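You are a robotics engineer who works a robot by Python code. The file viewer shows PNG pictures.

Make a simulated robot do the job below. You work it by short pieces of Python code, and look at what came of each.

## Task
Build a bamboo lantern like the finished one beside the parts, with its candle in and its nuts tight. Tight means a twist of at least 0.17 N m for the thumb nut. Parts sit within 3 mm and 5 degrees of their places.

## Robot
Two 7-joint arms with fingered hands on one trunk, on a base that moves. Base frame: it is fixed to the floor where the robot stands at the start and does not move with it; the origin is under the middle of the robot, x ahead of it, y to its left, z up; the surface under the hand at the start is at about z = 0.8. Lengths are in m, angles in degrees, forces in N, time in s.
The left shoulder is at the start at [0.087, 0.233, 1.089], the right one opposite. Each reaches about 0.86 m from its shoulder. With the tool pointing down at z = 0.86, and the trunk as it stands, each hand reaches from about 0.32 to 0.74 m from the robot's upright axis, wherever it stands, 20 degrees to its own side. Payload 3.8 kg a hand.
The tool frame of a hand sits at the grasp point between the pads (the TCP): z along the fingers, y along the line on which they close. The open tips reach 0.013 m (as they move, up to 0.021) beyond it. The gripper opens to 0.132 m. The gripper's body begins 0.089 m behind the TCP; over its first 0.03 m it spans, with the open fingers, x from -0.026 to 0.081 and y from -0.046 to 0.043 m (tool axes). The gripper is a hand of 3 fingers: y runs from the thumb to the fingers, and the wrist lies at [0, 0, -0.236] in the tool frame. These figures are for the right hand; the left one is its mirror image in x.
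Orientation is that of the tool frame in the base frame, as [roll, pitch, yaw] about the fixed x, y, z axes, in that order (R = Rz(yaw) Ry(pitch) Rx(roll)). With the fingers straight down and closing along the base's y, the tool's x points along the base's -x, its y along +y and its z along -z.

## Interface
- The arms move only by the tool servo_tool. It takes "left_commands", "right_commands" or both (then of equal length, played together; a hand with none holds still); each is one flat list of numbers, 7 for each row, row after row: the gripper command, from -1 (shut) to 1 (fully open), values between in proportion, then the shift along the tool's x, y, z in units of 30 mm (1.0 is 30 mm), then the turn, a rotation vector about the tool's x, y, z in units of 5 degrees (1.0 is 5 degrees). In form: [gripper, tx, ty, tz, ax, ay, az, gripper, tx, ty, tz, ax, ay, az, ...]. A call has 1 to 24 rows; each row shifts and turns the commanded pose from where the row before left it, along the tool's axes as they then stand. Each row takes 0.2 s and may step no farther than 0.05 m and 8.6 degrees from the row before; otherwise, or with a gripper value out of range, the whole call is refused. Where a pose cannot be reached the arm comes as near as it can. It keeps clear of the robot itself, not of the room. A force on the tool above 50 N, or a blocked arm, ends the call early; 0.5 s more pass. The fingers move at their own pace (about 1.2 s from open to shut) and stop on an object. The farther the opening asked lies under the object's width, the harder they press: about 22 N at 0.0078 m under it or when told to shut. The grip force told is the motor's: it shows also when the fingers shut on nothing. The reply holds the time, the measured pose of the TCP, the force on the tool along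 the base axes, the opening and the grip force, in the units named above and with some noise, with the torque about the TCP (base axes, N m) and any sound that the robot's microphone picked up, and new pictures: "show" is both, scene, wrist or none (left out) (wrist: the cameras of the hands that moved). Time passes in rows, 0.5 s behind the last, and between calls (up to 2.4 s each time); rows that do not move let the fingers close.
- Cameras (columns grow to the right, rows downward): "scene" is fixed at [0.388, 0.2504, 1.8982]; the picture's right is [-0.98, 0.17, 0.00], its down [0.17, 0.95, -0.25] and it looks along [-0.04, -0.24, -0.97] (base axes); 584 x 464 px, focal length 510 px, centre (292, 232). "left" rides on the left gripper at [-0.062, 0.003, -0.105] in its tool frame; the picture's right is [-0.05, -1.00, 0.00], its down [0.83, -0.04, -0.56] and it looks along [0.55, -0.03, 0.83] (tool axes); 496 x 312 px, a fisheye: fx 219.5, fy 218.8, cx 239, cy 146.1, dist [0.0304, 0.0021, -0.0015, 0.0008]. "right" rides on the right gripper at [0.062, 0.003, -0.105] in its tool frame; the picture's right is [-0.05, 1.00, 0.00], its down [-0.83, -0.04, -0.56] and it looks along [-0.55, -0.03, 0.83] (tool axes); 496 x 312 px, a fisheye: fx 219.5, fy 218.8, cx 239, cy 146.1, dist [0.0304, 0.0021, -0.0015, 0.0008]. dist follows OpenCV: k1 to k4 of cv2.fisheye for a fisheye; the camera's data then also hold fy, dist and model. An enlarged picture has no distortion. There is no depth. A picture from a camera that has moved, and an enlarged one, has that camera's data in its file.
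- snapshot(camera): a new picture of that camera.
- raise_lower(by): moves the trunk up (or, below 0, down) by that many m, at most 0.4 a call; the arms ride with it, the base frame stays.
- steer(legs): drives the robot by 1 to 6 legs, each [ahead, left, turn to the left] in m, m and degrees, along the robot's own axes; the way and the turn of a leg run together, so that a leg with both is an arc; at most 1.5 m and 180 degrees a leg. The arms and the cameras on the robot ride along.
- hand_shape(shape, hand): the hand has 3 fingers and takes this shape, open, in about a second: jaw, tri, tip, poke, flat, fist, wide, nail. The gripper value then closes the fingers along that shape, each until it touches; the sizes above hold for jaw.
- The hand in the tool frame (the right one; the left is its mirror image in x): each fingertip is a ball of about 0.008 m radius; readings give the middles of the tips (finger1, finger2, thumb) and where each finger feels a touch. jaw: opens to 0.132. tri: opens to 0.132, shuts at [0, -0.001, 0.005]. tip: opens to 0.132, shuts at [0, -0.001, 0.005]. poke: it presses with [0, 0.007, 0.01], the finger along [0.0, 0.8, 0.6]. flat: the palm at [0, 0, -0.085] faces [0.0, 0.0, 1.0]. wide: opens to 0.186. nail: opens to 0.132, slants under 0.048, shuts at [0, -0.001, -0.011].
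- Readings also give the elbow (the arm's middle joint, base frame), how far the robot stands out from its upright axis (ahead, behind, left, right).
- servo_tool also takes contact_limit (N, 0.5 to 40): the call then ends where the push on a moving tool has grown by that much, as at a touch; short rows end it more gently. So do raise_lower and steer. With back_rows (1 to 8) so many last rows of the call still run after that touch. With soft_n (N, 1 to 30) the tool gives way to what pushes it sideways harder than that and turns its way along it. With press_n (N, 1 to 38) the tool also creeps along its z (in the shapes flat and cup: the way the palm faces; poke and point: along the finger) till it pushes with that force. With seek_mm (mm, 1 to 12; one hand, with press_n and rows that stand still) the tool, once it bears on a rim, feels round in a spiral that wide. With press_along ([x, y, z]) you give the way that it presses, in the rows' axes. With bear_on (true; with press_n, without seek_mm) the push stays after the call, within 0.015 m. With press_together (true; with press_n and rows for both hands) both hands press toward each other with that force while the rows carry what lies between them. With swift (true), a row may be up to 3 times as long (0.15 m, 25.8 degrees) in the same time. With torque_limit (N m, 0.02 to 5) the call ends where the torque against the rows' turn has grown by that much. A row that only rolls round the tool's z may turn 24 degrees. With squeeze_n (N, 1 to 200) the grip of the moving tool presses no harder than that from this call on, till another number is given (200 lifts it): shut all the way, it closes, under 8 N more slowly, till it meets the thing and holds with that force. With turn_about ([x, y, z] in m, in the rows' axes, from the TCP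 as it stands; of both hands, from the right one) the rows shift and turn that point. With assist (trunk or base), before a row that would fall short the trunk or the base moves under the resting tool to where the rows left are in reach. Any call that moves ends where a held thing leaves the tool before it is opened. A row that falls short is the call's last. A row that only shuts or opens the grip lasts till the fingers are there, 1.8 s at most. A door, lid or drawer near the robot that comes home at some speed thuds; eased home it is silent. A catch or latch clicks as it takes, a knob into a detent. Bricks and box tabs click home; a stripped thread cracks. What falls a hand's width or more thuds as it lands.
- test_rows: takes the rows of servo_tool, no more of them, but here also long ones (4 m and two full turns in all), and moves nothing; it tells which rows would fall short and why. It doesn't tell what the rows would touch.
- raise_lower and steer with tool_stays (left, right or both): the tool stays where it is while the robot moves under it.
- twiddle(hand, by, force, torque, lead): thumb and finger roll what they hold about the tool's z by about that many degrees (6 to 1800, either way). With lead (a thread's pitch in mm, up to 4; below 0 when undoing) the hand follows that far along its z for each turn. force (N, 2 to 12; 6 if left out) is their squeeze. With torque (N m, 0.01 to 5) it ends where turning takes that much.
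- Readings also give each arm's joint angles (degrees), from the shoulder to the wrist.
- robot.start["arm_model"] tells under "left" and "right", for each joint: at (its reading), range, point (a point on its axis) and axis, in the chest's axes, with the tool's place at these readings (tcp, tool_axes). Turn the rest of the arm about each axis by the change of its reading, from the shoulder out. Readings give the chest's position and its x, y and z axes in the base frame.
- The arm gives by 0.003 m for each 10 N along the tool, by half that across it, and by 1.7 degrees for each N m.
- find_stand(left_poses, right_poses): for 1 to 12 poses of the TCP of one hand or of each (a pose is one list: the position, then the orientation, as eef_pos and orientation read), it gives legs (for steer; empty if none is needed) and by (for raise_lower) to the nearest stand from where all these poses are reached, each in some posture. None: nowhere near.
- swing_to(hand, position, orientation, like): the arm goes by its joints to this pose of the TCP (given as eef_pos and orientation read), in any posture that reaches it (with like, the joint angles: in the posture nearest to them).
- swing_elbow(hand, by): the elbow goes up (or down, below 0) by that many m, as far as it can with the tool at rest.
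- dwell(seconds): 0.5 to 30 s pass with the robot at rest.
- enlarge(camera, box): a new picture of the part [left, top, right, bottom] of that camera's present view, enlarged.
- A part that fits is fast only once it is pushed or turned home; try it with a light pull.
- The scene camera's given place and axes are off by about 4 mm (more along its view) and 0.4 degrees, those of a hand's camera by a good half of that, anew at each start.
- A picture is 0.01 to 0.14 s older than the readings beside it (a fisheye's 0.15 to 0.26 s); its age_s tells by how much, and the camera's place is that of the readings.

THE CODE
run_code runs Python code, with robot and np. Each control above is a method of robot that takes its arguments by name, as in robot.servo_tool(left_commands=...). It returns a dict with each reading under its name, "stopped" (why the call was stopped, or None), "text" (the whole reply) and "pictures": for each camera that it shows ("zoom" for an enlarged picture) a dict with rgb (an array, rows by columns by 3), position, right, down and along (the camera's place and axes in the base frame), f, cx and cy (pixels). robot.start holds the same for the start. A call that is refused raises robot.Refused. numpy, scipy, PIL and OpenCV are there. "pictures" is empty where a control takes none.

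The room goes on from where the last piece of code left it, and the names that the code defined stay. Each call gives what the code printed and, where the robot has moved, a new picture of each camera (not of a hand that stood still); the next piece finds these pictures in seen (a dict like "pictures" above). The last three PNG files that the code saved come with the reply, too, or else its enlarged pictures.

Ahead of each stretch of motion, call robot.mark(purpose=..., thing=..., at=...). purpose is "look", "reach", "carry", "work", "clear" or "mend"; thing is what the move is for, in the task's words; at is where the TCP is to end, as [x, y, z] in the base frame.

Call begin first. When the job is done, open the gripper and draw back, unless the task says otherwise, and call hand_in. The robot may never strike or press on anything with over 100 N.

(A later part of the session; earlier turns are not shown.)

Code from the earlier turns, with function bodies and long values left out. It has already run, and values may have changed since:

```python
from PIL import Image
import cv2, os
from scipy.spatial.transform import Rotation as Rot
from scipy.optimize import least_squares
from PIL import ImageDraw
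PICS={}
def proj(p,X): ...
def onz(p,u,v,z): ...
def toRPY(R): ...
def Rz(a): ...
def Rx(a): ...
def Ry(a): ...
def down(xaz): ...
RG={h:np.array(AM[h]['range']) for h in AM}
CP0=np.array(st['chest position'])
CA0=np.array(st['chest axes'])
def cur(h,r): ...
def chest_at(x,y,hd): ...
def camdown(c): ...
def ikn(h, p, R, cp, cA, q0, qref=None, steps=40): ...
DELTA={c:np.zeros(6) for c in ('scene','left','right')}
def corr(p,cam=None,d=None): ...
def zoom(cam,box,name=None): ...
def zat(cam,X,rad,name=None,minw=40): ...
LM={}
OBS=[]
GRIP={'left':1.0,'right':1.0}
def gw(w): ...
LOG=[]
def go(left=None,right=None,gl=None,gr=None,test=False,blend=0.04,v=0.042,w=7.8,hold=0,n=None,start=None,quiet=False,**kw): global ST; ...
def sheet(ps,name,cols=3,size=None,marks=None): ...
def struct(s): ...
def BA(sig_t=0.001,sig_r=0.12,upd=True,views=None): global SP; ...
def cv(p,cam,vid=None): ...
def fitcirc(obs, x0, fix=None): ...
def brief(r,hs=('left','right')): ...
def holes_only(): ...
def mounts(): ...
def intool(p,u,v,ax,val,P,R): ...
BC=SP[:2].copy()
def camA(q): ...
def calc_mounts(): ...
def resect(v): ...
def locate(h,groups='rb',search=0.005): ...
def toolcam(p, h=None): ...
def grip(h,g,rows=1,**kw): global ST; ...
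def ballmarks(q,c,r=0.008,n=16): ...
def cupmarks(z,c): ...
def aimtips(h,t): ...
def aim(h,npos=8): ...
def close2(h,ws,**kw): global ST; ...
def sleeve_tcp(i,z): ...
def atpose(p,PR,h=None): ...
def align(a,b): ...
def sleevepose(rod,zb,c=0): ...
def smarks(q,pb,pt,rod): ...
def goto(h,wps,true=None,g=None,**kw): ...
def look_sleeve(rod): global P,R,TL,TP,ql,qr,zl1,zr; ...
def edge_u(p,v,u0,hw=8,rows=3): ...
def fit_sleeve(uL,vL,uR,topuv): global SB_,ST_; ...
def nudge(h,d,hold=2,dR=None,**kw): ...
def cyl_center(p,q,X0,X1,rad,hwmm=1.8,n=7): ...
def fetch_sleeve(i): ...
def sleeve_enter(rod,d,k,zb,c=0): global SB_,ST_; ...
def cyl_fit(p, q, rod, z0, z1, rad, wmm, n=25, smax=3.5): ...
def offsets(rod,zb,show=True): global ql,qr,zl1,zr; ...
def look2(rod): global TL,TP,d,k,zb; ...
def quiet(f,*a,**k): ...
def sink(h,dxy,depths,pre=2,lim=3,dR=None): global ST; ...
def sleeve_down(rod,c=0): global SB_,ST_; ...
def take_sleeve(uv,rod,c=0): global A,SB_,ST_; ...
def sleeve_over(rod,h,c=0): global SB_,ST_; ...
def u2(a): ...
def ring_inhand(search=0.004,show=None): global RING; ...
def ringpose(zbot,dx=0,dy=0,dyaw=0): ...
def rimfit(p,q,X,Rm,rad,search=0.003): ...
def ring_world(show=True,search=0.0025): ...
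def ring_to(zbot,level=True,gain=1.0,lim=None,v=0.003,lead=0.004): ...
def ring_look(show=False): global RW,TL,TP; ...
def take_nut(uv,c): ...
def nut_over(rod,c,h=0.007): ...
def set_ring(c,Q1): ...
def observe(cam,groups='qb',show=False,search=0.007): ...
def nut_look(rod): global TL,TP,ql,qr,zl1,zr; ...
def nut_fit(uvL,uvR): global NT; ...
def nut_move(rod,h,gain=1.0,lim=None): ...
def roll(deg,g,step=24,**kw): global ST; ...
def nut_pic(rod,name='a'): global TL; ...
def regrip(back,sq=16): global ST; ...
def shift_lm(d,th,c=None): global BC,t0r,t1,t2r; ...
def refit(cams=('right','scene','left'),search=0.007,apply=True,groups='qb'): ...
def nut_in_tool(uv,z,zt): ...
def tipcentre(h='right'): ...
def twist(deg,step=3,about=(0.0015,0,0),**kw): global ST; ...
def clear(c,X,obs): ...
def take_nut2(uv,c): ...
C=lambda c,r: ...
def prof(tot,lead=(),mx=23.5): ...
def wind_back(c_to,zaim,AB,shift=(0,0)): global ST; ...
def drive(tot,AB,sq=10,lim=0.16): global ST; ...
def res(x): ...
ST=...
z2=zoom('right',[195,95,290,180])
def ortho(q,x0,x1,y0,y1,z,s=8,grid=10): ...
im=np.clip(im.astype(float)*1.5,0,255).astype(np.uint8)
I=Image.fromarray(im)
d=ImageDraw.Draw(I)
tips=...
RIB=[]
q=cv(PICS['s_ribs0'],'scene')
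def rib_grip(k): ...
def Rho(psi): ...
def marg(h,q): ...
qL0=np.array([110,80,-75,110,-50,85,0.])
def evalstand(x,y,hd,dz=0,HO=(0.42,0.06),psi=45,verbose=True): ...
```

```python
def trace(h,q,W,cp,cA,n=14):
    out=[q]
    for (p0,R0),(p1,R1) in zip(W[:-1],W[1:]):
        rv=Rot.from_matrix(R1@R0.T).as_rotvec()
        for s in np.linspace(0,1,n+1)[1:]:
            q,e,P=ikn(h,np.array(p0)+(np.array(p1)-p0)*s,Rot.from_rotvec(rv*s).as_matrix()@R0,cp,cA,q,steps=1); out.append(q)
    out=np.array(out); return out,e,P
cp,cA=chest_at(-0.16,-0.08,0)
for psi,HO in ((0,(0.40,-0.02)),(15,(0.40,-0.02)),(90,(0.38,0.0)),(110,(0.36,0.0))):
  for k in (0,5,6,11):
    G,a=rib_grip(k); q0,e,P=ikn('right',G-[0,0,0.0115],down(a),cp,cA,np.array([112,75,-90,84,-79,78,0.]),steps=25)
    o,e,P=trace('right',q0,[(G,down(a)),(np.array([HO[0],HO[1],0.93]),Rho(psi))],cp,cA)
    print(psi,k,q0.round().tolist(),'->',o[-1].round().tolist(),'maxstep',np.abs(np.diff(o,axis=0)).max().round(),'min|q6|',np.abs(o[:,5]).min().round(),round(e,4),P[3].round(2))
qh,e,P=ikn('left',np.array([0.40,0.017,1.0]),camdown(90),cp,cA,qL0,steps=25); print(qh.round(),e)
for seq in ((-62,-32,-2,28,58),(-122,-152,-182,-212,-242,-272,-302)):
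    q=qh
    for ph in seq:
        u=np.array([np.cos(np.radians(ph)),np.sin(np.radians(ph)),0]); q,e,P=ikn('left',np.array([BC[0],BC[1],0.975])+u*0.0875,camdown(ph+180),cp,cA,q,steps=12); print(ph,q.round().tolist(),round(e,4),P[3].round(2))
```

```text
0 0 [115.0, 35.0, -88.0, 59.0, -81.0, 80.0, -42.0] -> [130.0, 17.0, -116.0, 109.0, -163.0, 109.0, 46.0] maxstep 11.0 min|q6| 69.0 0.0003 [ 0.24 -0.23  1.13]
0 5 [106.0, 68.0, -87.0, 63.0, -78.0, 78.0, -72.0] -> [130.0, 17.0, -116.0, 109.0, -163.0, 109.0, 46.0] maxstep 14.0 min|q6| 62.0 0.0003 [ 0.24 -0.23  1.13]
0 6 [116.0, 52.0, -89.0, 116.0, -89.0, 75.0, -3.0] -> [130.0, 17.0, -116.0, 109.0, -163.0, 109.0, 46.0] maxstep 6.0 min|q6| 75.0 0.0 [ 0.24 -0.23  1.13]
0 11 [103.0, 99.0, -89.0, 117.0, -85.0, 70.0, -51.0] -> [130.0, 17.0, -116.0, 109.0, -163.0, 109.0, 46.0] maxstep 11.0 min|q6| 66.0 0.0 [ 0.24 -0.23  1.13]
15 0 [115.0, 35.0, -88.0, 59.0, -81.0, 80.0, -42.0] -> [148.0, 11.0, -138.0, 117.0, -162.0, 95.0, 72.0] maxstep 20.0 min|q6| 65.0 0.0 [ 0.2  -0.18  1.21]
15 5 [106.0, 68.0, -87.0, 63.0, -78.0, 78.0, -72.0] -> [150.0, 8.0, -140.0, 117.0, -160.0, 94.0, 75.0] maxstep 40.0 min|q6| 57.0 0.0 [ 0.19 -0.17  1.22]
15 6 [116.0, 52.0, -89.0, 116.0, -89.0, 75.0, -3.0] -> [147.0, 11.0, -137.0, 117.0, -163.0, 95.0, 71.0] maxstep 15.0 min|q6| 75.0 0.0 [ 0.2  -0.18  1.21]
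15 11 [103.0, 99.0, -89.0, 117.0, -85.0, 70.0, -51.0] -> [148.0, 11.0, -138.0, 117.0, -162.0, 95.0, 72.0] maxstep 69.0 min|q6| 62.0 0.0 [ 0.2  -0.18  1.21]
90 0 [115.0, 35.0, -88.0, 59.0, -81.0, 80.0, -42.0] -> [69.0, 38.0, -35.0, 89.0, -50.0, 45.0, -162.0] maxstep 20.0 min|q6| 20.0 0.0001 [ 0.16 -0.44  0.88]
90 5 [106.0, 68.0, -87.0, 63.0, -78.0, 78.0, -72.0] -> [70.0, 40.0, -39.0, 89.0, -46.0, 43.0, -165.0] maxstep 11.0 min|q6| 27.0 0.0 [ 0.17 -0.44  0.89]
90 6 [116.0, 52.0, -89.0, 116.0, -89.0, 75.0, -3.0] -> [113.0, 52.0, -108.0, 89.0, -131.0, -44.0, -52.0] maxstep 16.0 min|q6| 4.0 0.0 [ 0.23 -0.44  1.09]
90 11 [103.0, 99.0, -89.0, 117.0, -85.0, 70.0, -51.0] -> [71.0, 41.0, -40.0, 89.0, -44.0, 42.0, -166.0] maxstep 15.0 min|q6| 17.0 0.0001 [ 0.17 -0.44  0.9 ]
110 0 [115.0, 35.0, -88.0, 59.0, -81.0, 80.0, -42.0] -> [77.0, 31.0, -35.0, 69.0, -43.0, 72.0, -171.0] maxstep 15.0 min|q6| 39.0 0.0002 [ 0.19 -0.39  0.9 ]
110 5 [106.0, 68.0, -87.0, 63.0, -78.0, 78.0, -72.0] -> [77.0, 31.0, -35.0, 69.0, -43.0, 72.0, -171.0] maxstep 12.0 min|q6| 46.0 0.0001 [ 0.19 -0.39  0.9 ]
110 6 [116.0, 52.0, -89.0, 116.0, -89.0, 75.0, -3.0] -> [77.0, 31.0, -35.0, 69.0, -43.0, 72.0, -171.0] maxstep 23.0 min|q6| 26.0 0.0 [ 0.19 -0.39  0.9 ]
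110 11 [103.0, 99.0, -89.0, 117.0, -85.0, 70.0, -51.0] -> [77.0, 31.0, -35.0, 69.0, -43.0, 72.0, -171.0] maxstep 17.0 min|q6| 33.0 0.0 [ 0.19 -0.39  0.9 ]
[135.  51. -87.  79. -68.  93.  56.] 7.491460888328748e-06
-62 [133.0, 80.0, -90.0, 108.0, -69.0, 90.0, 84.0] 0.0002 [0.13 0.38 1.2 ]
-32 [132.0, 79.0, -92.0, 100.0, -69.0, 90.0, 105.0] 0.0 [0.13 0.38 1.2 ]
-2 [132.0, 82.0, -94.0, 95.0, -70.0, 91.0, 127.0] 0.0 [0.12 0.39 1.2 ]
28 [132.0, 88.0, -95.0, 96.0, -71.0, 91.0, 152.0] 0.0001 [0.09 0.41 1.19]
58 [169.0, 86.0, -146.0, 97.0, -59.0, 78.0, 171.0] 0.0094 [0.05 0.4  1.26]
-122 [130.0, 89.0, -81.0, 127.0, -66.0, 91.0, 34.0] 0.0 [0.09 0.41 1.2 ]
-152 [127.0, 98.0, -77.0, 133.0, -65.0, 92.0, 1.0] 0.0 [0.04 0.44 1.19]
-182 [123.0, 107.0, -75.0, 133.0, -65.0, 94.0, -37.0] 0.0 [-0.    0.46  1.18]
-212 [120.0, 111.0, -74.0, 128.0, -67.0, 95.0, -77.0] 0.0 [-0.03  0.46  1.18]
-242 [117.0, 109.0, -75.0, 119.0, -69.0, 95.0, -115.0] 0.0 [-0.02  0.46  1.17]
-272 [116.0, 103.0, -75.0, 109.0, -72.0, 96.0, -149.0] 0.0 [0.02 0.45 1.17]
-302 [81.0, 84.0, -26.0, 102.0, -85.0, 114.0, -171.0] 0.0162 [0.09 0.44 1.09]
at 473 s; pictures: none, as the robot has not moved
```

```python
def Rtilt(psi,t): return Rz(psi)@Ry(-t)@down(0)
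# rib frame: x inward(radial), z down, y = z cross x ; origin = foot pin tip
def ribR_from_right(Rr): 
    dn=-Rr[:,0]; inw=-Rr[:,1]; return np.stack([inw,np.cross(dn,inw),dn],1)
def leftR_from_rib(Rb): 
    x=-Rb[:,0]; z=Rb[:,2]; return np.stack([x,np.cross(z,x),z],1)
for sx,sy in ((-0.14,-0.17),(-0.13,-0.2)):
    cp,cA=chest_at(sx,sy,0); print('stand',sx,sy)
    qh,e,P=ikn('left',np.array([0.38,0.0,1.0]),camdown(120),cp,cA,qL0,steps=25)
    for seq in ((-62,-2,28,58),(-122,-152,-182,-212,-242,-272)):
        q=qh
        for ph in seq:
            u=np.array([np.cos(np.radians(ph)),np.sin(np.radians(ph)),0]); q,e,P=ikn('left',np.array([BC[0],BC[1],0.975])+u*0.0875,camdown(ph+180),cp,cA,q,steps=12); print(ph,q.round().tolist(),round(e,4),P[3].round(2))
cp,cA=chest_at(-0.14,-0.17,0)
for k in (0,5,6,9,11):
    G,a=rib_grip(k); q0,e,P=ikn('right',G-[0,0,0.0115],down(a),cp,cA,np.array([112,75,-90,84,-79,78,0.]),steps=25); print(k,q0.round().tolist(),P[3].round(2))
G,a=rib_grip(2); q0,e,P=ikn('right',G-[0,0,0.0115],down(a),cp,cA,np.array([112,75,-90,84,-79,78,0.]),steps=25)
for psi in (30,45,60,75):
  for t in (45,60,75,90):
    HO=np.array([0.35,-0.07,0.95]); Rr=Rtilt(psi,t)
    o,e,P=trace('right',q0,[(G,down(a)),(HO,Rr)],cp,cA)
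    Rb=ribR_from_right(Rr); Rl=leftR_from_rib(Rb); pl=HO+Rb@[0.037,0,-0.066]
    ol,el,Pl=trace('left',qh,[(np.array([0.38,0,1.0]),camdown(120)),(pl,Rl)],cp,cA)
    print(psi,t,o[-1].round().tolist(),'st',np.abs(np.diff(o,axis=0)).max().round(),'min|q6|',np.abs(o[:,5]).min().round(),P[3].round(2),'| L',ol[-1].round().tolist(),round(el,4))
```

```text
stand -0.14 -0.17
-62 [129.0, 93.0, -87.0, 111.0, -70.0, 93.0, 73.0] 0.0 [0.09 0.34 1.19]
-2 [127.0, 93.0, -90.0, 94.0, -72.0, 94.0, 116.0] 0.0001 [0.09 0.34 1.18]
28 [127.0, 97.0, -91.0, 92.0, -73.0, 95.0, 139.0] 0.0001 [0.07 0.35 1.18]
58 [126.0, 104.0, -90.0, 95.0, -74.0, 95.0, 166.0] 0.0002 [0.03 0.36 1.18]
-122 [126.0, 106.0, -80.0, 128.0, -67.0, 94.0, 19.0] 0.0 [0.02 0.36 1.18]
-152 [123.0, 115.0, -77.0, 132.0, -66.0, 95.0, -17.0] 0.0 [-0.03  0.37  1.17]
-182 [120.0, 122.0, -77.0, 129.0, -67.0, 95.0, -57.0] 0.0 [-0.07  0.38  1.17]
-212 [117.0, 123.0, -78.0, 122.0, -69.0, 95.0, -96.0] 0.0 [-0.08  0.37  1.17]
-242 [115.0, 119.0, -78.0, 112.0, -71.0, 95.0, -133.0] 0.0 [-0.05  0.38  1.17]
-272 [114.0, 112.0, -78.0, 102.0, -73.0, 96.0, -165.0] 0.0 [-0.01  0.37  1.17]
stand -0.13 -0.2
-62 [127.0, 98.0, -86.0, 111.0, -71.0, 94.0, 68.0] 0.0 [0.07 0.32 1.18]
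-2 [125.0, 97.0, -88.0, 94.0, -73.0, 95.0, 112.0] 0.0001 [0.08 0.32 1.18]
28 [124.0, 100.0, -89.0, 91.0, -74.0, 95.0, 135.0] 0.0001 [0.06 0.33 1.18]
58 [123.0, 107.0, -88.0, 93.0, -74.0, 96.0, 161.0] 0.0001 [0.03 0.34 1.17]
-122 [124.0, 111.0, -79.0, 128.0, -67.0, 95.0, 13.0] 0.0 [0.   0.34 1.18]
-152 [122.0, 121.0, -77.0, 131.0, -66.0, 95.0, -24.0] 0.0 [-0.05  0.35  1.17]
-182 [119.0, 127.0, -77.0, 127.0, -67.0, 96.0, -64.0] 0.0 [-0.08  0.34  1.17]
-212 [116.0, 127.0, -79.0, 119.0, -70.0, 96.0, -103.0] 0.0 [-0.09  0.34  1.17]
-242 [115.0, 122.0, -79.0, 109.0, -71.0, 96.0, -138.0] 0.0 [-0.06  0.35  1.17]
-272 [114.0, 115.0, -79.0, 99.0, -73.0, 96.0, -171.0] 0.0 [-0.02  0.34  1.17]
0 [118.0, 23.0, -88.0, 51.0, -81.0, 81.0, -37.0] [ 0.27 -0.36  1.08]
5 [109.0, 65.0, -88.0, 76.0, -81.0, 77.0, -56.0] [ 0.21 -0.59  1.1 ]
6 [120.0, 37.0, -89.0, 108.0, -88.0, 76.0, 5.0] [ 0.27 -0.43  1.11]
9 [112.0, 70.0, -89.0, 126.0, -91.0, 74.0, -11.0] [ 0.2  -0.61  1.12]
11 [106.0, 91.0, -89.0, 127.0, -89.0, 72.0, -32.0] [ 0.11 -0.68  1.13]
30 45 [130.0, 41.0, -86.0, 120.0, -124.0, 71.0, -1.0] st 7.0 min|q6| 68.0 [ 0.26 -0.44  1.18] | L [121.0, 53.0, -85.0, 55.0, -37.0, 114.0, 68.0] 0.0
30 60 [125.0, 41.0, -89.0, 129.0, -149.0, 77.0, 11.0] st 8.0 min|q6| 66.0 [ 0.26 -0.45  1.15] | L [127.0, 60.0, -84.0, 73.0, -45.0, 104.0, 75.0] 0.0002
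30 75 [169.0, 9.0, -139.0, 130.0, -163.0, 72.0, 82.0] st 36.0 min|q6| 65.0 [ 0.13 -0.23  1.29] | L [132.0, 64.0, -84.0, 89.0, -54.0, 97.0, 85.0] 0.0
30 90 [165.0, -6.0, -146.0, 127.0, -162.0, 93.0, 94.0] st 62.0 min|q6| 64.0 [ 0.13 -0.18  1.25] | L [137.0, 65.0, -85.0, 103.0, -64.0, 93.0, 97.0] 0.0
45 45 [124.0, 48.0, -82.0, 121.0, -122.0, 59.0, -20.0] st 7.0 min|q6| 59.0 [ 0.25 -0.48  1.16] | L [119.0, 65.0, -83.0, 72.0, -33.0, 100.0, 82.0] 0.0
45 60 [117.0, 50.0, -83.0, 129.0, -149.0, 59.0, -7.0] st 8.0 min|q6| 59.0 [ 0.25 -0.51  1.12] | L [126.0, 68.0, -84.0, 84.0, -43.0, 95.0, 91.0] 0.0002
45 75 [60.0, 26.0, -35.0, 131.0, -163.0, 67.0, -60.0] st 44.0 min|q6| 58.0 [ 0.09 -0.41  0.78] | L [133.0, 68.0, -84.0, 95.0, -54.0, 92.0, 101.0] 0.0001
45 90 [31.0, -19.0, -16.0, 128.0, -159.0, 54.0, -123.0] st 80.0 min|q6| 54.0 [-0.05 -0.28  0.77] | L [139.0, 65.0, -86.0, 104.0, -64.0, 92.0, 113.0] 0.0001
60 45 [119.0, 52.0, -78.0, 118.0, -111.0, 49.0, -46.0] st 7.0 min|q6| 49.0 [ 0.25 -0.51  1.14] | L [118.0, 76.0, -82.0, 87.0, -32.0, 86.0, 95.0] 0.0
60 60 [110.0, 56.0, -78.0, 125.0, -138.0, 40.0, -30.0] st 8.0 min|q6| 40.0 [ 0.24 -0.54  1.1 ] | L [126.0, 75.0, -83.0, 94.0, -44.0, 85.0, 106.0] 0.0002
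60 75 [90.0, 54.0, -66.0, 128.0, -163.0, 37.0, -27.0] st 11.0 min|q6| 37.0 [ 0.22 -0.57  1.  ] | L [134.0, 71.0, -85.0, 100.0, -54.0, 87.0, 118.0] 0.0001
60 90 [60.0, 38.0, -42.0, 124.0, -163.0, 28.0, -57.0] st 18.0 min|q6| 28.0 [ 0.14 -0.54  0.85] | L [140.0, 65.0, -87.0, 105.0, -63.0, 91.0, 129.0] 0.0001
75 45 [114.0, 53.0, -73.0, 111.0, -93.0, 46.0, -77.0] st 6.0 min|q6| 46.0 [ 0.25 -0.52  1.11] | L [117.0, 86.0, -82.0, 101.0, -34.0, 71.0, 109.0] 0.0
75 60 [108.0, 58.0, -76.0, 117.0, -105.0, 26.0, -71.0] st 8.0 min|q6| 26.0 [ 0.23 -0.56  1.09] | L [127.0, 81.0, -84.0, 104.0, -46.0, 76.0, 123.0] 0.0
75 75 [98.0, 60.0, -75.0, 119.0, -136.0, 11.0, -51.0] st 9.0 min|q6| 11.0 [ 0.22 -0.58  1.05] | L [135.0, 73.0, -86.0, 106.0, -55.0, 82.0, 135.0] 0.0002
75 90 [78.0, 53.0, -61.0, 116.0, -162.0, 2.0, -39.0] st 11.0 min|q6| 2.0 [ 0.19 -0.58  0.96] | L [142.0, 63.0, -89.0, 105.0, -62.0, 89.0, 145.0] 0.0001
at 473 s; pictures: none, as the robot has not moved
```

```python
RV=[]
def collect(cam,search=0.006):
    n0=len(OBS); quiet(observe,cam,'qb',False,search); ob=[(o[1],o[2],o[3],o[4]) for o in OBS[n0:]]; del OBS[n0:]
    q=None; good=[]
    for p,n,u,v in ob:
        qq=cv(p,cam); 
        if np.linalg.norm((proj(qq,LM[n])[0]-[u,v]))/qq['f']*((LM[n]-qq['position'])@qq['along'])<0.005 and not (n[0]=='q' and qq['position'][2]<1.0): good.append((p,n,u,v))
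    print(cam,[g[1] for g in good]); return (cam,good)
RV.append(collect('right'))
robot.mark(purpose='clear',thing='thumb nut',at=[0.33,0.21,1.045])
AR=aim('right',4); AL=aim('left',4)
ST=robot.servo_tool(right_commands=[gw(0.033),0,0,0,0,0,0]); GRIP['right']=gw(0.033)
z3=zoom('right',[195,95,290,180]); sheet([z2,z3],'b')
RL2=Rz(0)@Rx(-22)@camdown(90)
u=np.array([np.cos(np.radians(100)),np.sin(np.radians(100)),0])
WL=[(AL[0]+u*0.008+[0,0,0.025],AL[1]),(AL[0]+u*0.09+[0,0,0.10],AL[1]),([0.27,0.40,1.045],RL2)]
WR=[(AR[0]+[0,0,0.07],AR[1])]
if go(left=WL,right=WR,test=True,start={'left':AL,'right':AR}):
    go(left=WL,right=WR,start={'left':AL,'right':AR},blend=0.03,v=0.035)
RV.append(collect('right')); RV.append(collect('left')); RV.append(collect('scene'))
```

```text
right ['q4', 'q6', 'q7', 'q9', 'b0', 'b1', 'b9', 'b10', 'b11']
9 rows: ['every row is in reach']
L [0.2704, 0.399, 1.0477] [179.9, -21.9, -89.9] F [-0.4, -0.3, -0.8] T [-0.01, 0.01, 0.0] w 0.0894 gf 0.1 q [119, 85, -63, 104, -50, 97, 28]
R [0.3293, 0.2087, 1.0433] [179.8, 0.0, -18.4] F [0.6, -0.4, -0.3] T [0.03, 0.04, 0.03] w 0.0324 gf 0.0 q [144, 46, -79, 102, -59, 92, 44]
   err left [ 0.4 -1.   2.7] [0.1  0.09 0.06] rows 10
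   err right [ 0.3  0.2 -0.5] [ 0.02 -0.03  0.35] rows 10
right ['q11', 'q2', 'q6', 'q7', 'b0', 'b1', 'b10', 'b11']
left ['q10', 'q11', 'q1', 'q2', 'q3', 'q4', 'q5', 'q6', 'q7', 'q8', 'b0', 'b1', 'b2', 'b3', 'b4', 'b5', 'b6', 'b7', 'b11']
scene ['q6', 'q9', 'b0', 'b1', 'b2']
at 478 s; pictures: scene, right, left, b.png
```

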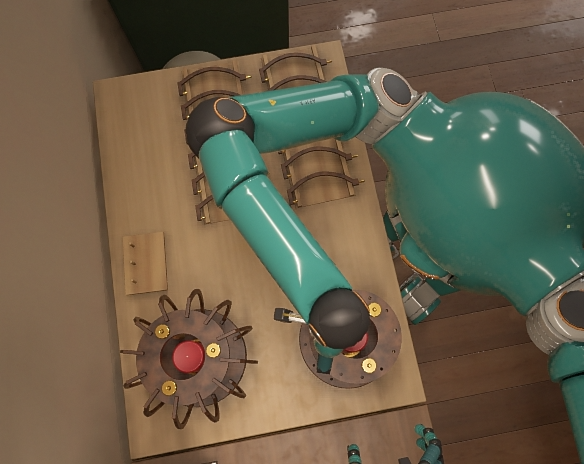

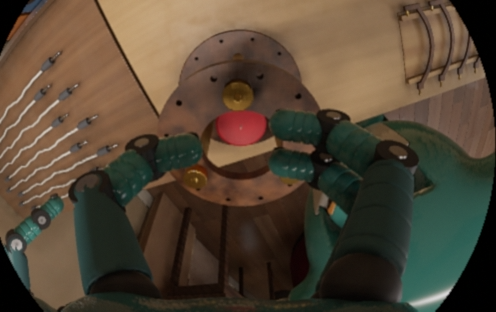

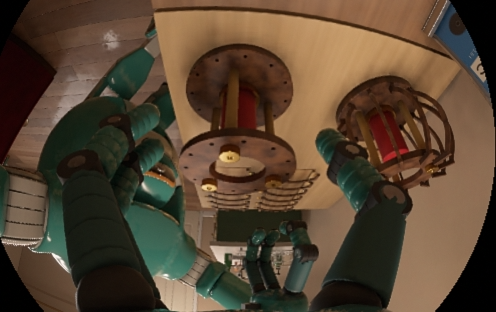

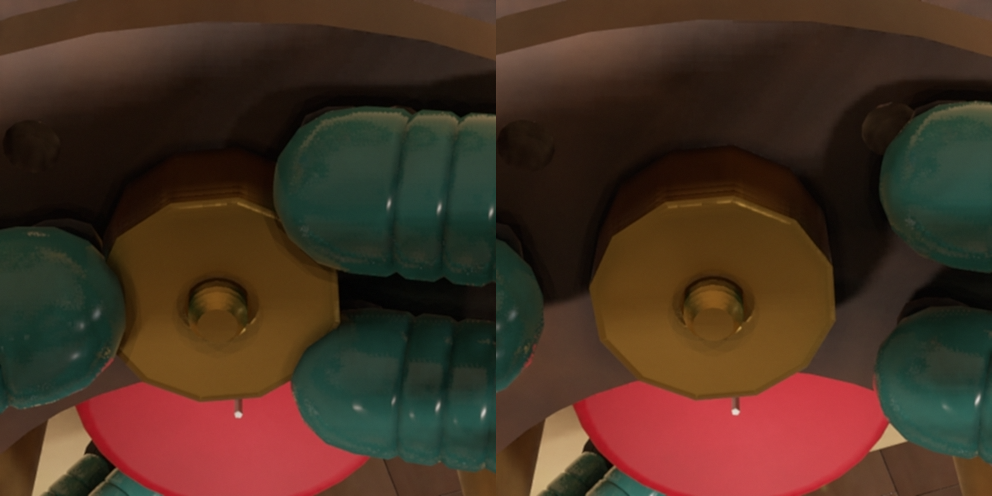

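```python
za=zat('left',[BC[0],BC[1],0.9],0.13); zb=zat('left',[0.588,0.214,0.9],0.15); zc=zat('left',[BC[0],BC[1],0.98],0.075)
sheet([za,zb,zc],'a')
robot.mark(purpose='reach',thing='ribs',at=[0.29,-0.15,1.04])
ST=robot.steer(legs=[[-0.148,-0.153,-27.9]]); LOG.append(ST['text']); brief(ST); print(ST['robot x, y, heading'],ST['chest position'],ST['stands out'])
```

```text
L [0.3099, 0.0372, 1.0467] [179.9, -21.9, -118.3] F [-0.9, 0.5, 0.2] T [0.0, 0.0, 0.01] w 0.0894 gf 0.1 q [119, 85, -63, 104, -50, 97, 28]
R [0.2696, -0.159, 1.0437] [179.7, -0.2, -46.8] F [0.5, -0.1, -0.2] T [0.03, 0.04, 0.02] w 0.0324 gf 0.1 q [144, 46, -79, 102, -58, 92, 44]
[-0.1215, -0.1605, -0.6] [-0.0829, -0.164, 1.071] [0.529, 0.28, 0.551, 0.338]
at 480 s; pictures: scene, right, left, a.png
```

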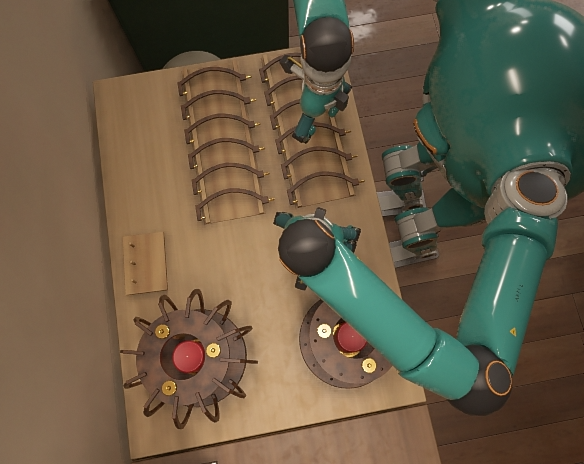

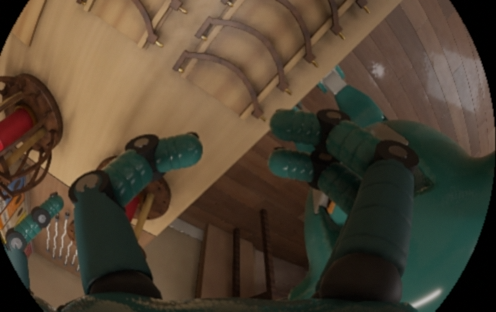

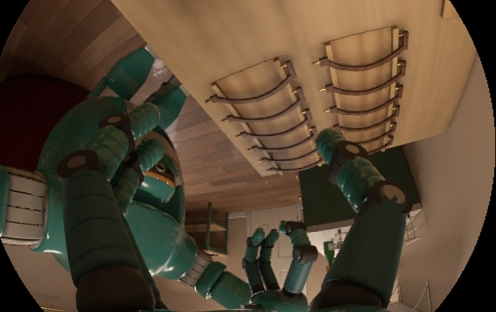

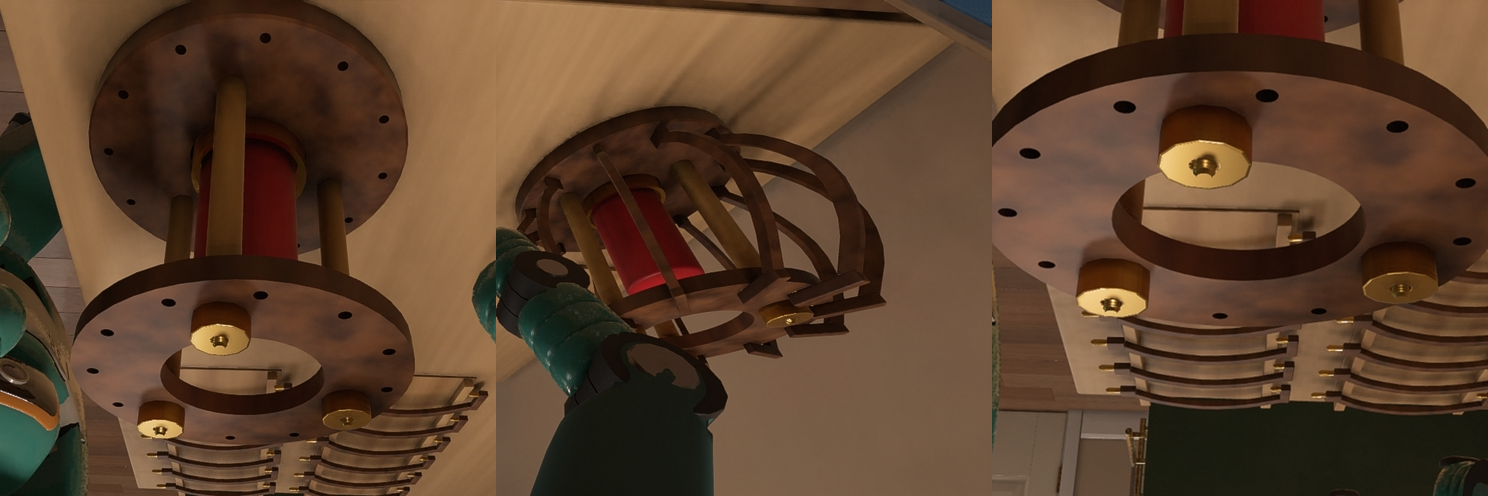

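```python
RV.append(collect('scene'))
def ringfit(RV):
    cB=np.array([BC[0],BC[1],0]); n=len(RV)
    def res(x):
        r=[]
        for i,(cam,ob) in enumerate(RV):
            e=x[8+6*i:14+6*i]
            for p,nm,u,v in ob:
                X=LM[nm].copy()
                if nm[0]=='q': X=cB+Rz(np.degrees(x[2]))@(X-cB)+[x[0],x[1],x[3]]
                X=cB+Rz(np.degrees(x[6]))@(X-cB)+[x[4],x[5],0]
                q=corr(p,cam,DELTA[cam]+e); r.append((proj(q,X)[0]-[u,v])/q['f']*((X-q['position'])@q['along'])*1000/(0.12 if cam!='scene' else 0.2))
            r.append(e/(np.r_[[0.0015]*3,[np.radians(0.12)]*3] if cam!='scene' else np.r_[[0.0005]*3,[np.radians(0.02)]*3]))
        return np.r_[np.concatenate(r),x[7]]
    s=least_squares(res,np.zeros(8+6*n),x_scale='jac',loss='soft_l1',f_scale=2); J=s.jac; sd=np.sqrt(np.diag(np.linalg.inv(J.T@J)))
    k=np.array([1000,1000,57.3,1000,1000,1000,57.3]); print('ring dx dy dth dz | base dx dy dth',(s.x[:7]*k).round(2),'+-',(sd[:7]*k).round(2),'rms',np.sqrt((s.fun**2).mean()).round(2))
    for i in range(n): print('  ',RV[i][0],(s.x[8+6*i:14+6*i]*np.r_[[1000]*3,[57.3]*3]).round(2))
    return s.x
x=ringfit(RV)
cB=np.array([BC[0],BC[1],0]); print('ring centre now rel. base',(np.mean([LM['q%d'%i] for i in range(12)],0)-cB)*1000)
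```

```text
scene ['q0', 'q1', 'b0', 'b1', 'b2', 'b11']
ring dx dy dth dz | base dx dy dth [-0.8  -0.1  -0.45 -0.43  0.3   0.14 -1.22] +- [0.08 0.1  0.04 0.12 0.42 0.41 0.05] rms 0.74
   right [-1.19  2.74 -0.01  0.21  0.13 -0.65]
   right [-0.21  2.46  1.49  0.   -0.07  0.1 ]
   left [ 1.39 -0.86  0.25  0.13 -0.06 -0.02]
   scene [-0.18 -0.04  0.29  0.01 -0.    0.  ]
   scene [-0.11 -0.15  0.14  0.01 -0.    0.  ]
ring centre now rel. base [  0.5531   0.1986 974.9893]
at 480 s; pictures: 3176_zoom.png, 3178_zoom.png, 3180_zoom.png
```

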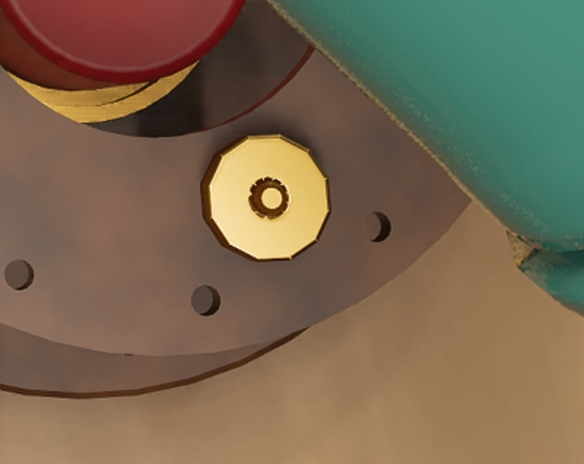

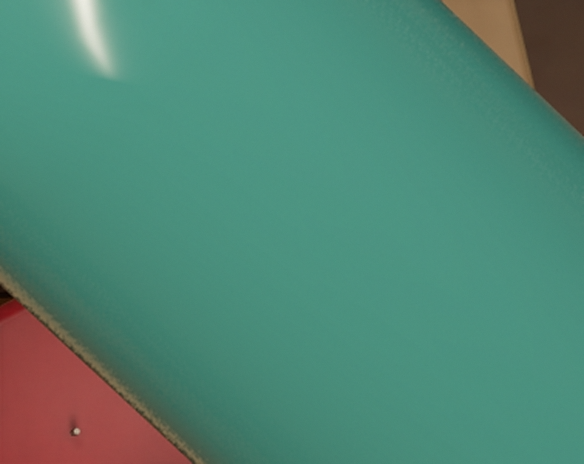

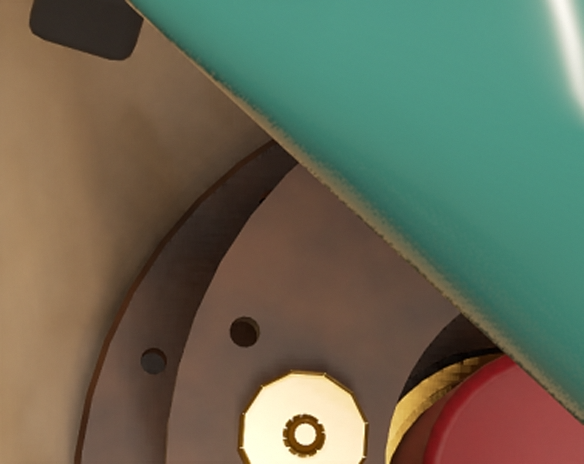

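```python
for n in LM:
    if n[0] in 'qQ': LM[n]=cB+Rz(np.degrees(x[2]))@(LM[n]-cB)+[x[0],x[1],x[3]]
shift_lm(x[4:6],np.degrees(x[6])); print(BC,[round(float(np.degrees(np.arctan2(*(LM['b%d'%i][:2]-BC)[::-1]))),1) for i in range(12)])
print([round(float(np.degrees(np.arctan2(*(LM['q%d'%i][:2]-BC)[::-1]))),1) for i in range(12)])
def H(p,R): T=np.eye(4); T[:3,:3]=R; T[:3,3]=p; return T
def PR(T): return T[:3,3].copy(),T[:3,:3].copy()
inv=np.linalg.inv
def xf(T,X): return np.atleast_2d(X)@T[:3,:3].T+T[:3,3]
# rib frame: origin foot underside on the pin's axis, x inward, z down
B_R=H([-0.0379,0.0115,-0.0845],np.array([[0,0,-1.],[-1,0,0],[0,1,0]]).T)   # right tool in rib frame
B_L=H([-0.0012,0,-0.1509],np.array([[-1.,0,0],[0,-1,0],[0,0,1]]).T)          # left tool in rib frame
def lying(k):
    G,a=rib_grip(k); Rb=Rz(a)@np.array([[0,1,0],[0,0,-1.],[-1,0,0]]).T
    return H(G-Rb@[-0.0379,0,-0.0845],Rb)
def home(i):
    b=LM['b%d'%i]; q=LM['q%d'%i]; inw=np.r_[BC-b[:2],0]; inw/=np.linalg.norm(inw); dn=np.array([0,0,1.])*-1
    return H(b,np.stack([inw,np.cross(dn,inw),dn],1))
print(toRPY((lying(6)@B_R)[:3,:3]),(lying(6)@B_R)[:3,3],np.linalg.det(B_R[:3,:3]),np.linalg.det(lying(6)[:3,:3]))
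HOR=H([0.35,-0.07,0.95],Rtilt(55,52)); HOB=HOR@inv(B_R); HOL=HOB@B_L
print('left at hand-over',HOL[:3,3],toRPY(HOL[:3,:3]),'foot',xf(HOB,[0,0,0.0145]))
for i in range(12): print(i,(inv(home(i))@np.r_[LM['q%d'%i],1])[:3].round(4),end='; ')
Tz=lambda d:H([0,0,d],np.eye(3))
pk=lying(6)@B_R
go(right=[PR(H([0,0,0.04],np.eye(3))@pk),PR(pk),PR(H([0,0,0.04],np.eye(3))@pk),PR(HOR)],test=True)
go(left=[PR(HOL@Tz(-0.05)),PR(HOL)],test=True)
go(left=[PR(HOL@Tz(-0.05)),PR(HOL)],right=[PR(HOR)],test=True)
```

```text
[0.2764 0.2262] [-3.1, 26.9, 56.9, 86.9, 116.9, 146.9, 176.9, -153.1, -123.1, -93.1, -63.1, -33.1]
[-33.3, -3.1, 26.9, 57.0, 87.0, 116.9, 146.8, 176.7, -153.4, -123.4, -93.4, -63.3]
[180.    0.    1.9] [ 0.2637 -0.1411  0.8055] 1.0 1.0
left at hand-over [ 0.3382 -0.0229  1.0094] [142.   0. -35.] foot [[ 0.2788 -0.1056  0.8791]]
0 [ 0.0241 -0.0361 -0.1522]; 1 [ 0.0241 -0.036  -0.1522]; 2 [ 0.024  -0.036  -0.1521]; 3 [ 0.0238 -0.036  -0.1521]; 4 [ 0.0237 -0.036  -0.1522]; 5 [ 0.0236 -0.0362 -0.1522]; 6 [ 0.0237 -0.0363 -0.1522]; 7 [ 0.0237 -0.0364 -0.1522]; 8 [ 0.0239 -0.0365 -0.1522]; 9 [ 0.024  -0.0365 -0.1522]; 10 [ 0.0241 -0.0364 -0.1522]; 11 [ 0.0242 -0.0363 -0.1522]; 20 rows: ['every row is in reach']
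15 rows: ['every row is in reach']
17 rows: ['every row is in reach']
at 480 s; pictures: scene
```

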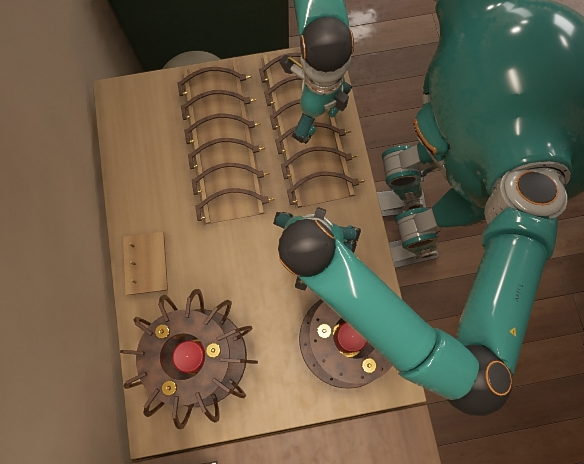

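```python
robot.mark(purpose='reach',thing='rib',at=[float(c) for c in pk[:3,3]])
ST=robot.hand_shape(shape='nail',hand='left'); GRIP['left']=1.0
up=lambda d:H([0,0,d],np.eye(3))
A=aim('right',4)
go(right=[PR(up(0.035)@pk)],gr=gw(0.024),start={'right':A},hold=1)
# rib outline (mm) in rib frame (x inward, z down)
def uv2B(u,v): return ((-155+v/8)+101.9,-((555-u/8)-384.5))
OUTER=[uv2B(*p) for p in [(1285,357),(1172,254),(1092,203),(985,153),(878,115),(745,89),(625,92),(505,114),(400,146),(290,195),(133,293)]]
INNER=[uv2B(*p) for p in [(1252,410),(1140,307),(1065,261),(960,214),(855,178),(738,153),(630,156),(525,178),(420,208),(320,250),(152,351)]]
FOOT=[(-8.5,0),(5.4,0),(5.4,-14),(-8.5,-14)]; HOOK=[(-16.4,-152.4),(17.9,-152.4),(17.9,-160.5),(-16.4,-160.5)]
def ribpts(y): return np.array([[a,y,b] for a,b in OUTER+INNER+FOOT+HOOK]+[[0,0,14.5],[14,0,-141.7]])/1000
A=aim('right',8); zz=[zoom('right',[140,0,340,200]),zoom('right',[170,120,330,280]),zoom('right',[200,90,280,170])]
Tb=lying(6); print((Tb[:3,:3]@[0,1,0]))
sheet(zz,'a',marks=[proj(atpose(z_,A),xf(Tb,ribpts(-3.2))) for z_ in zz]); print(ST['right_fingertips'])
```

```text
R [0.2634, -0.1419, 0.8406] [179.9, 0.1, 1.9] F [-0.5, -0.3, -0.4] T [-0.02, -0.03, 0.0] w 0.0242 gf 0.1 q [123, 38, -86, 112, -84, 78, 6]
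   err right [-0.3 -0.8  0.1] [-0.1  0.1  0. ] rows 10
[ 0.  0. -1.]
[[0.0117, 0.0207, -0.0115], [-0.0117, 0.0197, -0.0113], [0.0003, -0.0216, -0.012]]
at 483 s; pictures: scene, right, left, a.png
```

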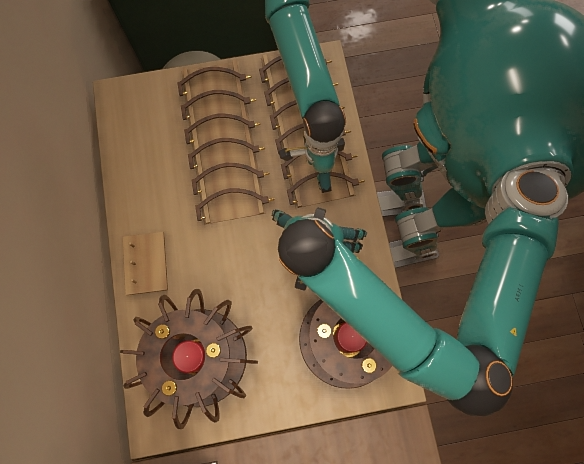

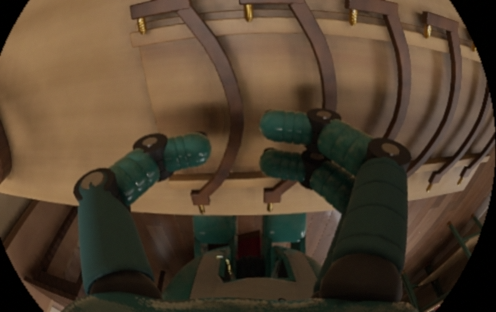

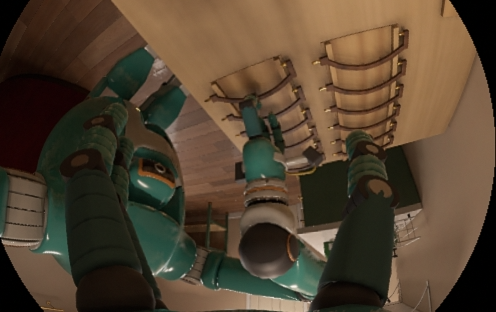

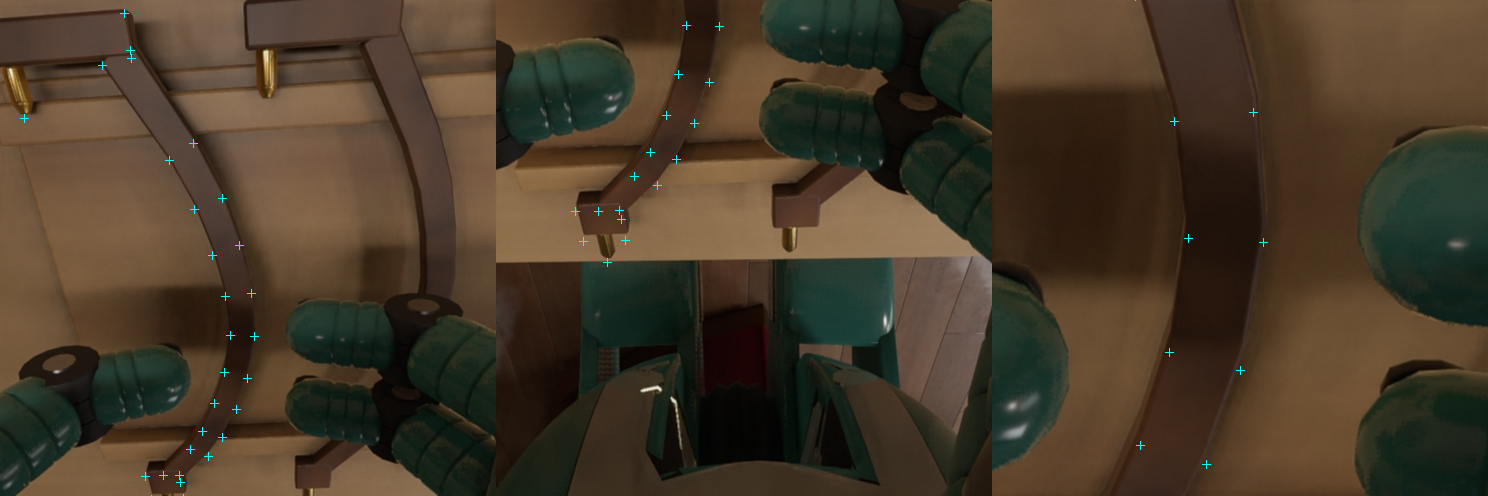

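```python
zh=zoom('right',[125,0,205,60]); zf=zoom('right',[185,180,225,220]); zh2=zoom('right',[235,0,315,50])
sheet([zh,zf,zh2],'a',marks=[proj(atpose(z_,A),xf(Tb,ribpts(-3.2))) for z_ in (zh,zf,zh2)])
print(zh['rgb'].shape)
```

```text
(496, 496, 3)
at 483 s; pictures: a.png
```

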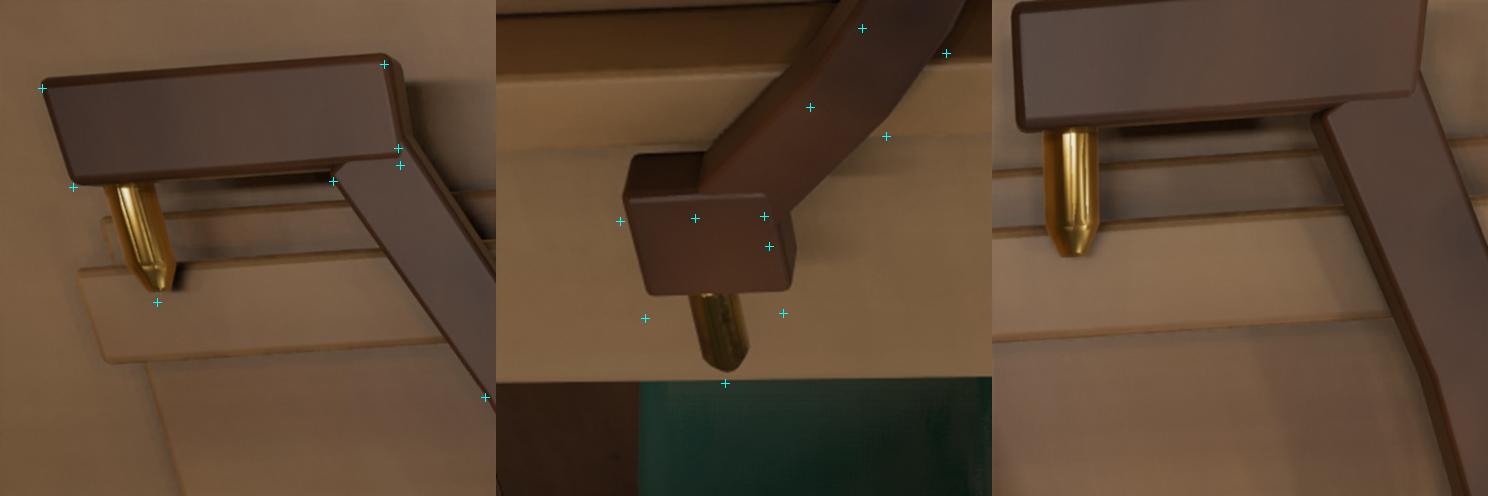

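```python
kp=[(zh,'h_it',(42,79)),(zh,'h_ot',(389,55)),(zh,'h_ob',(400,155)),(zh,'h_ib',(72,186)),(zh,'hp',(160,291)),
    (zf,'f_it',(128,197)),(zf,'f_ot',(286,192)),(zf,'f_ob',(296,291)),(zf,'f_ib',(150,297)),(zf,'fp',(231,370)),(zf,'f_it2',(136,154))]
def model(d):
    hi,ho,ht,fi,fo,ft,th,tf,hl,fl,hx=d
    return {'h_it':(hi,-th,-ht),'h_ot':(ho,-th,-ht),'h_ob':(ho,-th,-152.2),'h_ib':(hi,-th,-152.2),'hp':(hx,0,-152.2+hl),'f_it':(fi,-tf,-ft),'f_ot':(fo,-tf,-ft),'f_ob':(fo,-tf,0),'f_ib':(fi,-tf,0),'fp':(0,0,fl),'f_it2':(fi,tf,-ft)}
d0=np.array([17.9,-16.4,160.5,5.4,-8.5,14,3.2,3.2,10.7,14.5,14.2]); sd=np.array([1,1,.5,1,1,1,.5,.7,1,1,.2])
def res(x):
    T=H(Tb[:3,3]+x[:3]/1000,Rot.from_rotvec(np.radians(x[3:6])).as_matrix()@Tb[:3,:3]); M=model(x[6:]); r=[]
    for z_,n,uv in kp: r.append((proj(atpose(z_,A),xf(T,np.array(M[n])/1000))[0]-uv)/1.5)
    return np.r_[np.concatenate(r),x[3:5]/0.3,(x[6:]-d0)/sd]
s=least_squares(res,np.r_[np.zeros(6),d0]); print(s.x.round(2),np.sqrt((s.fun**2).mean())); print(A[0],ST['right_eef_pos'])
```

```text
[  0.87   0.06  -1.8   -0.01   0.29   0.14  18.55 -16.66 160.58   5.48  -9.72  14.08   3.26   2.91  10.39  15.23  14.15] 1.1683349212867367
[ 0.2638 -0.1411  0.8403] [0.2634, -0.1419, 0.8406]
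at 483 s; pictures: none, as the robot has not moved
```

```python
ROFF=np.array([0.0009,0,-0.0018])
FOOT=[(-9.7,0),(5.5,0),(5.5,-14),(-9.7,-14)]; HOOK=[(-16.6,-152.2),(18.5,-152.2),(18.5,-160.5),(-16.6,-160.5)]
def ribpts(y): return np.array([[a,y,b] for a,b in OUTER+INNER+FOOT+HOOK]+[[0,0,15.1],[14.15,0,-141.8]])/1000
pk=H(ROFF,np.eye(3))@lying(6)@B_R
go(right=[PR(pk)],start={'right':A},v=0.012)
z0=zoom('right',[195,95,290,180])
close2('right',[0.012,0.0],squeeze_n=9)
z1=zoom('right',[195,95,290,180]); zl=zat('left',pk[:3,3]+[0,0,0.012],0.035,minw=30)
Tn=inv(B_R); zz=zoom('right',[120,0,340,260])
sheet([z1,zl,zz],'a',marks=[proj(toolcam(z1),xf(Tn,ribpts(-3.1))),None,proj(toolcam(zz),xf(Tn,ribpts(-3.1)))])
```

```text
R [0.2639, -0.1398, 0.8018] [179.9, 0.1, 1.8] F [-0.4, -0.1, -0.6] T [-0.02, 0.03, -0.02] w 0.0242 gf 0.1 q [120, 36, -89, 111, -88, 76, 7]
   err right [-0.7  1.3 -1.9] [-0.1  0.1 -0.1] rows 6
R [0.2641, -0.1402, 0.802] [179.9, 0.1, 1.8] F [-0.11, 0.11, 0.18] T [-0.02, 0.0, 0.02] w 0.0055 gf 9.1 q [120, 36, -89, 111, -88, 76, 7]
   ! None ['right_touch: [[0.0115, 0.0018, -0.0103], [-0.0102, 0.0038, -0.0113], [0.0009, -0.0052, -0.012]]']
   tips [[0.0121, 0.0086, -0.0111], [-0.0122, 0.0106, -0.0113], [-0.0002, -0.0128, -0.0128]]
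at 486 s; pictures: scene, right, a.png
```

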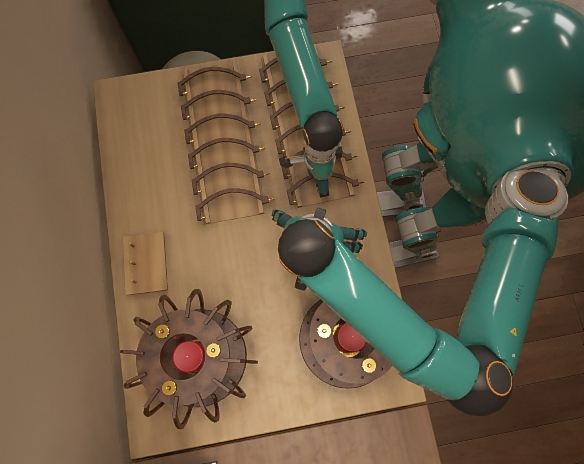

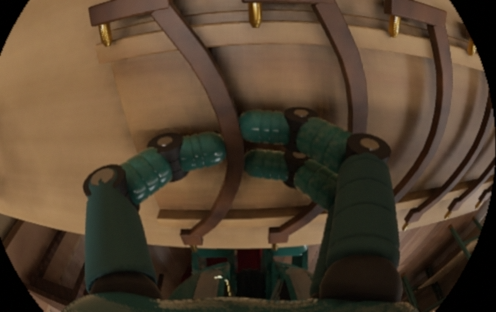

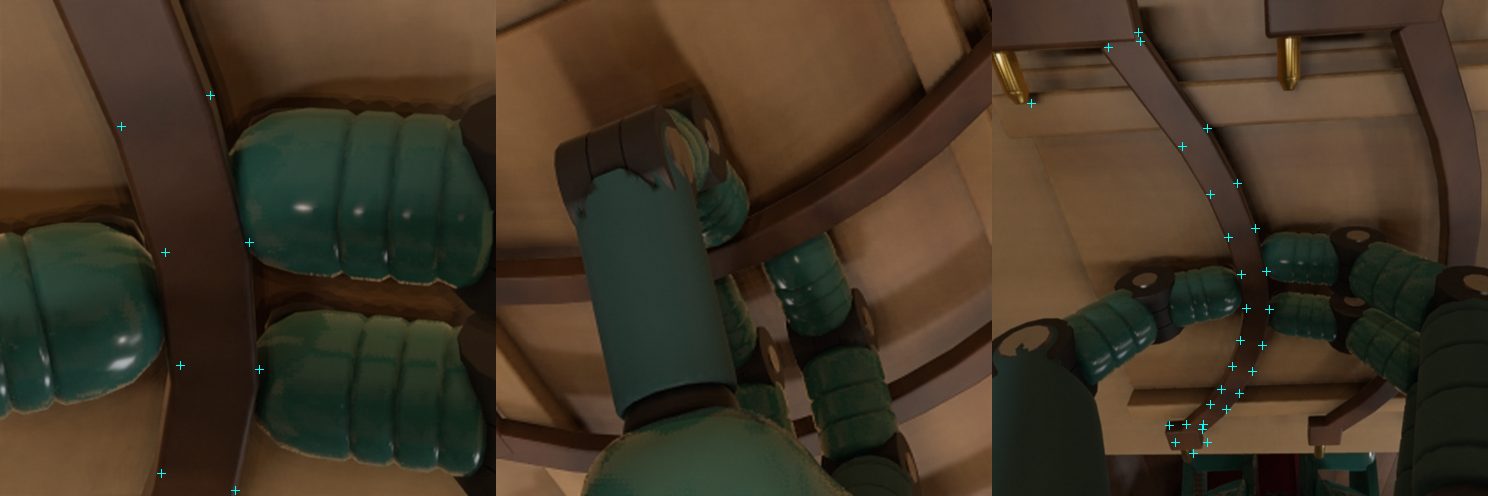

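```python
robot.mark(purpose='carry',thing='rib',at=[float(c) for c in HOR[:3,3]])
AR=aim('right',4); AL=aim('left',4)
WR=[(AR[0]+[0,0,0.035],AR[1]),PR(HOR)]; WL=[PR(HOL@Tz(-0.06)),PR(HOL@Tz(-0.018))]
if go(left=WL,right=WR,test=True,start={'left':AL,'right':AR},blend=0.025):
    go(left=WL,right=WR,gl=gw(0.026),start={'left':AL,'right':AR},blend=0.025,w=7,hold=1)
print(ST['right_fingertips'],ST['left_fingertips'])
TR=H(*cur('right',ST)); TLf=H(*cur('left',ST)); Tl=inv(TLf)@TR@inv(B_R)
zr=zoom('right',[120,0,340,260]); zl=zoom('left',[190,20,290,190]); zl2=zoom('left',[205,95,275,165])
sheet([zr,zl,zl2],'a',marks=[proj(toolcam(zr),xf(Tn,ribpts(-3.1)))]+[proj(toolcam(z_),xf(Tl,np.vstack([ribpts(-3.1),ribpts(3.1)]))) for z_ in (zl,zl2)])
```

```text
14 rows: ['every row is in reach']
L [0.3422, -0.0143, 1.0241] [141.9, 0.0, -35.0] F [-1.0, 0.7, -0.7] T [0.01, -0.02, -0.01] w 0.0257 gf 0.1 q [120, 76, -76, 90, -38, 90, 101]
R [0.351, -0.0701, 0.9497] [-179.9, -52.0, 54.8] F [0.0, 0.6, -0.1] T [-0.01, 0.03, 0.02] w 0.0049 gf 8.9 q [120, 53, -83, 126, -130, 48, -24]
   ! None ['right_touch: [[0.0113, 0.0034, -0.012], [-0.0093, 0.0031, -0.0119], [0.0006, -0.0046, -0.013]]']
   err left [-2.3 -0.5  0.5] [-0.08  0.06 -0.  ] rows 17
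   err right [ 1.  -0.1 -0.3] [ 0.04  0.05 -0.12] rows 17
[[0.0121, 0.0086, -0.0111], [-0.0122, 0.0106, -0.0113], [-0.0002, -0.0128, -0.0128]] [[-0.012, 0.0205, -0.011], [0.0124, 0.0203, -0.0098], [-0.0003, -0.0222, -0.012]]
at 490 s; pictures: scene, right, left, a.png
```

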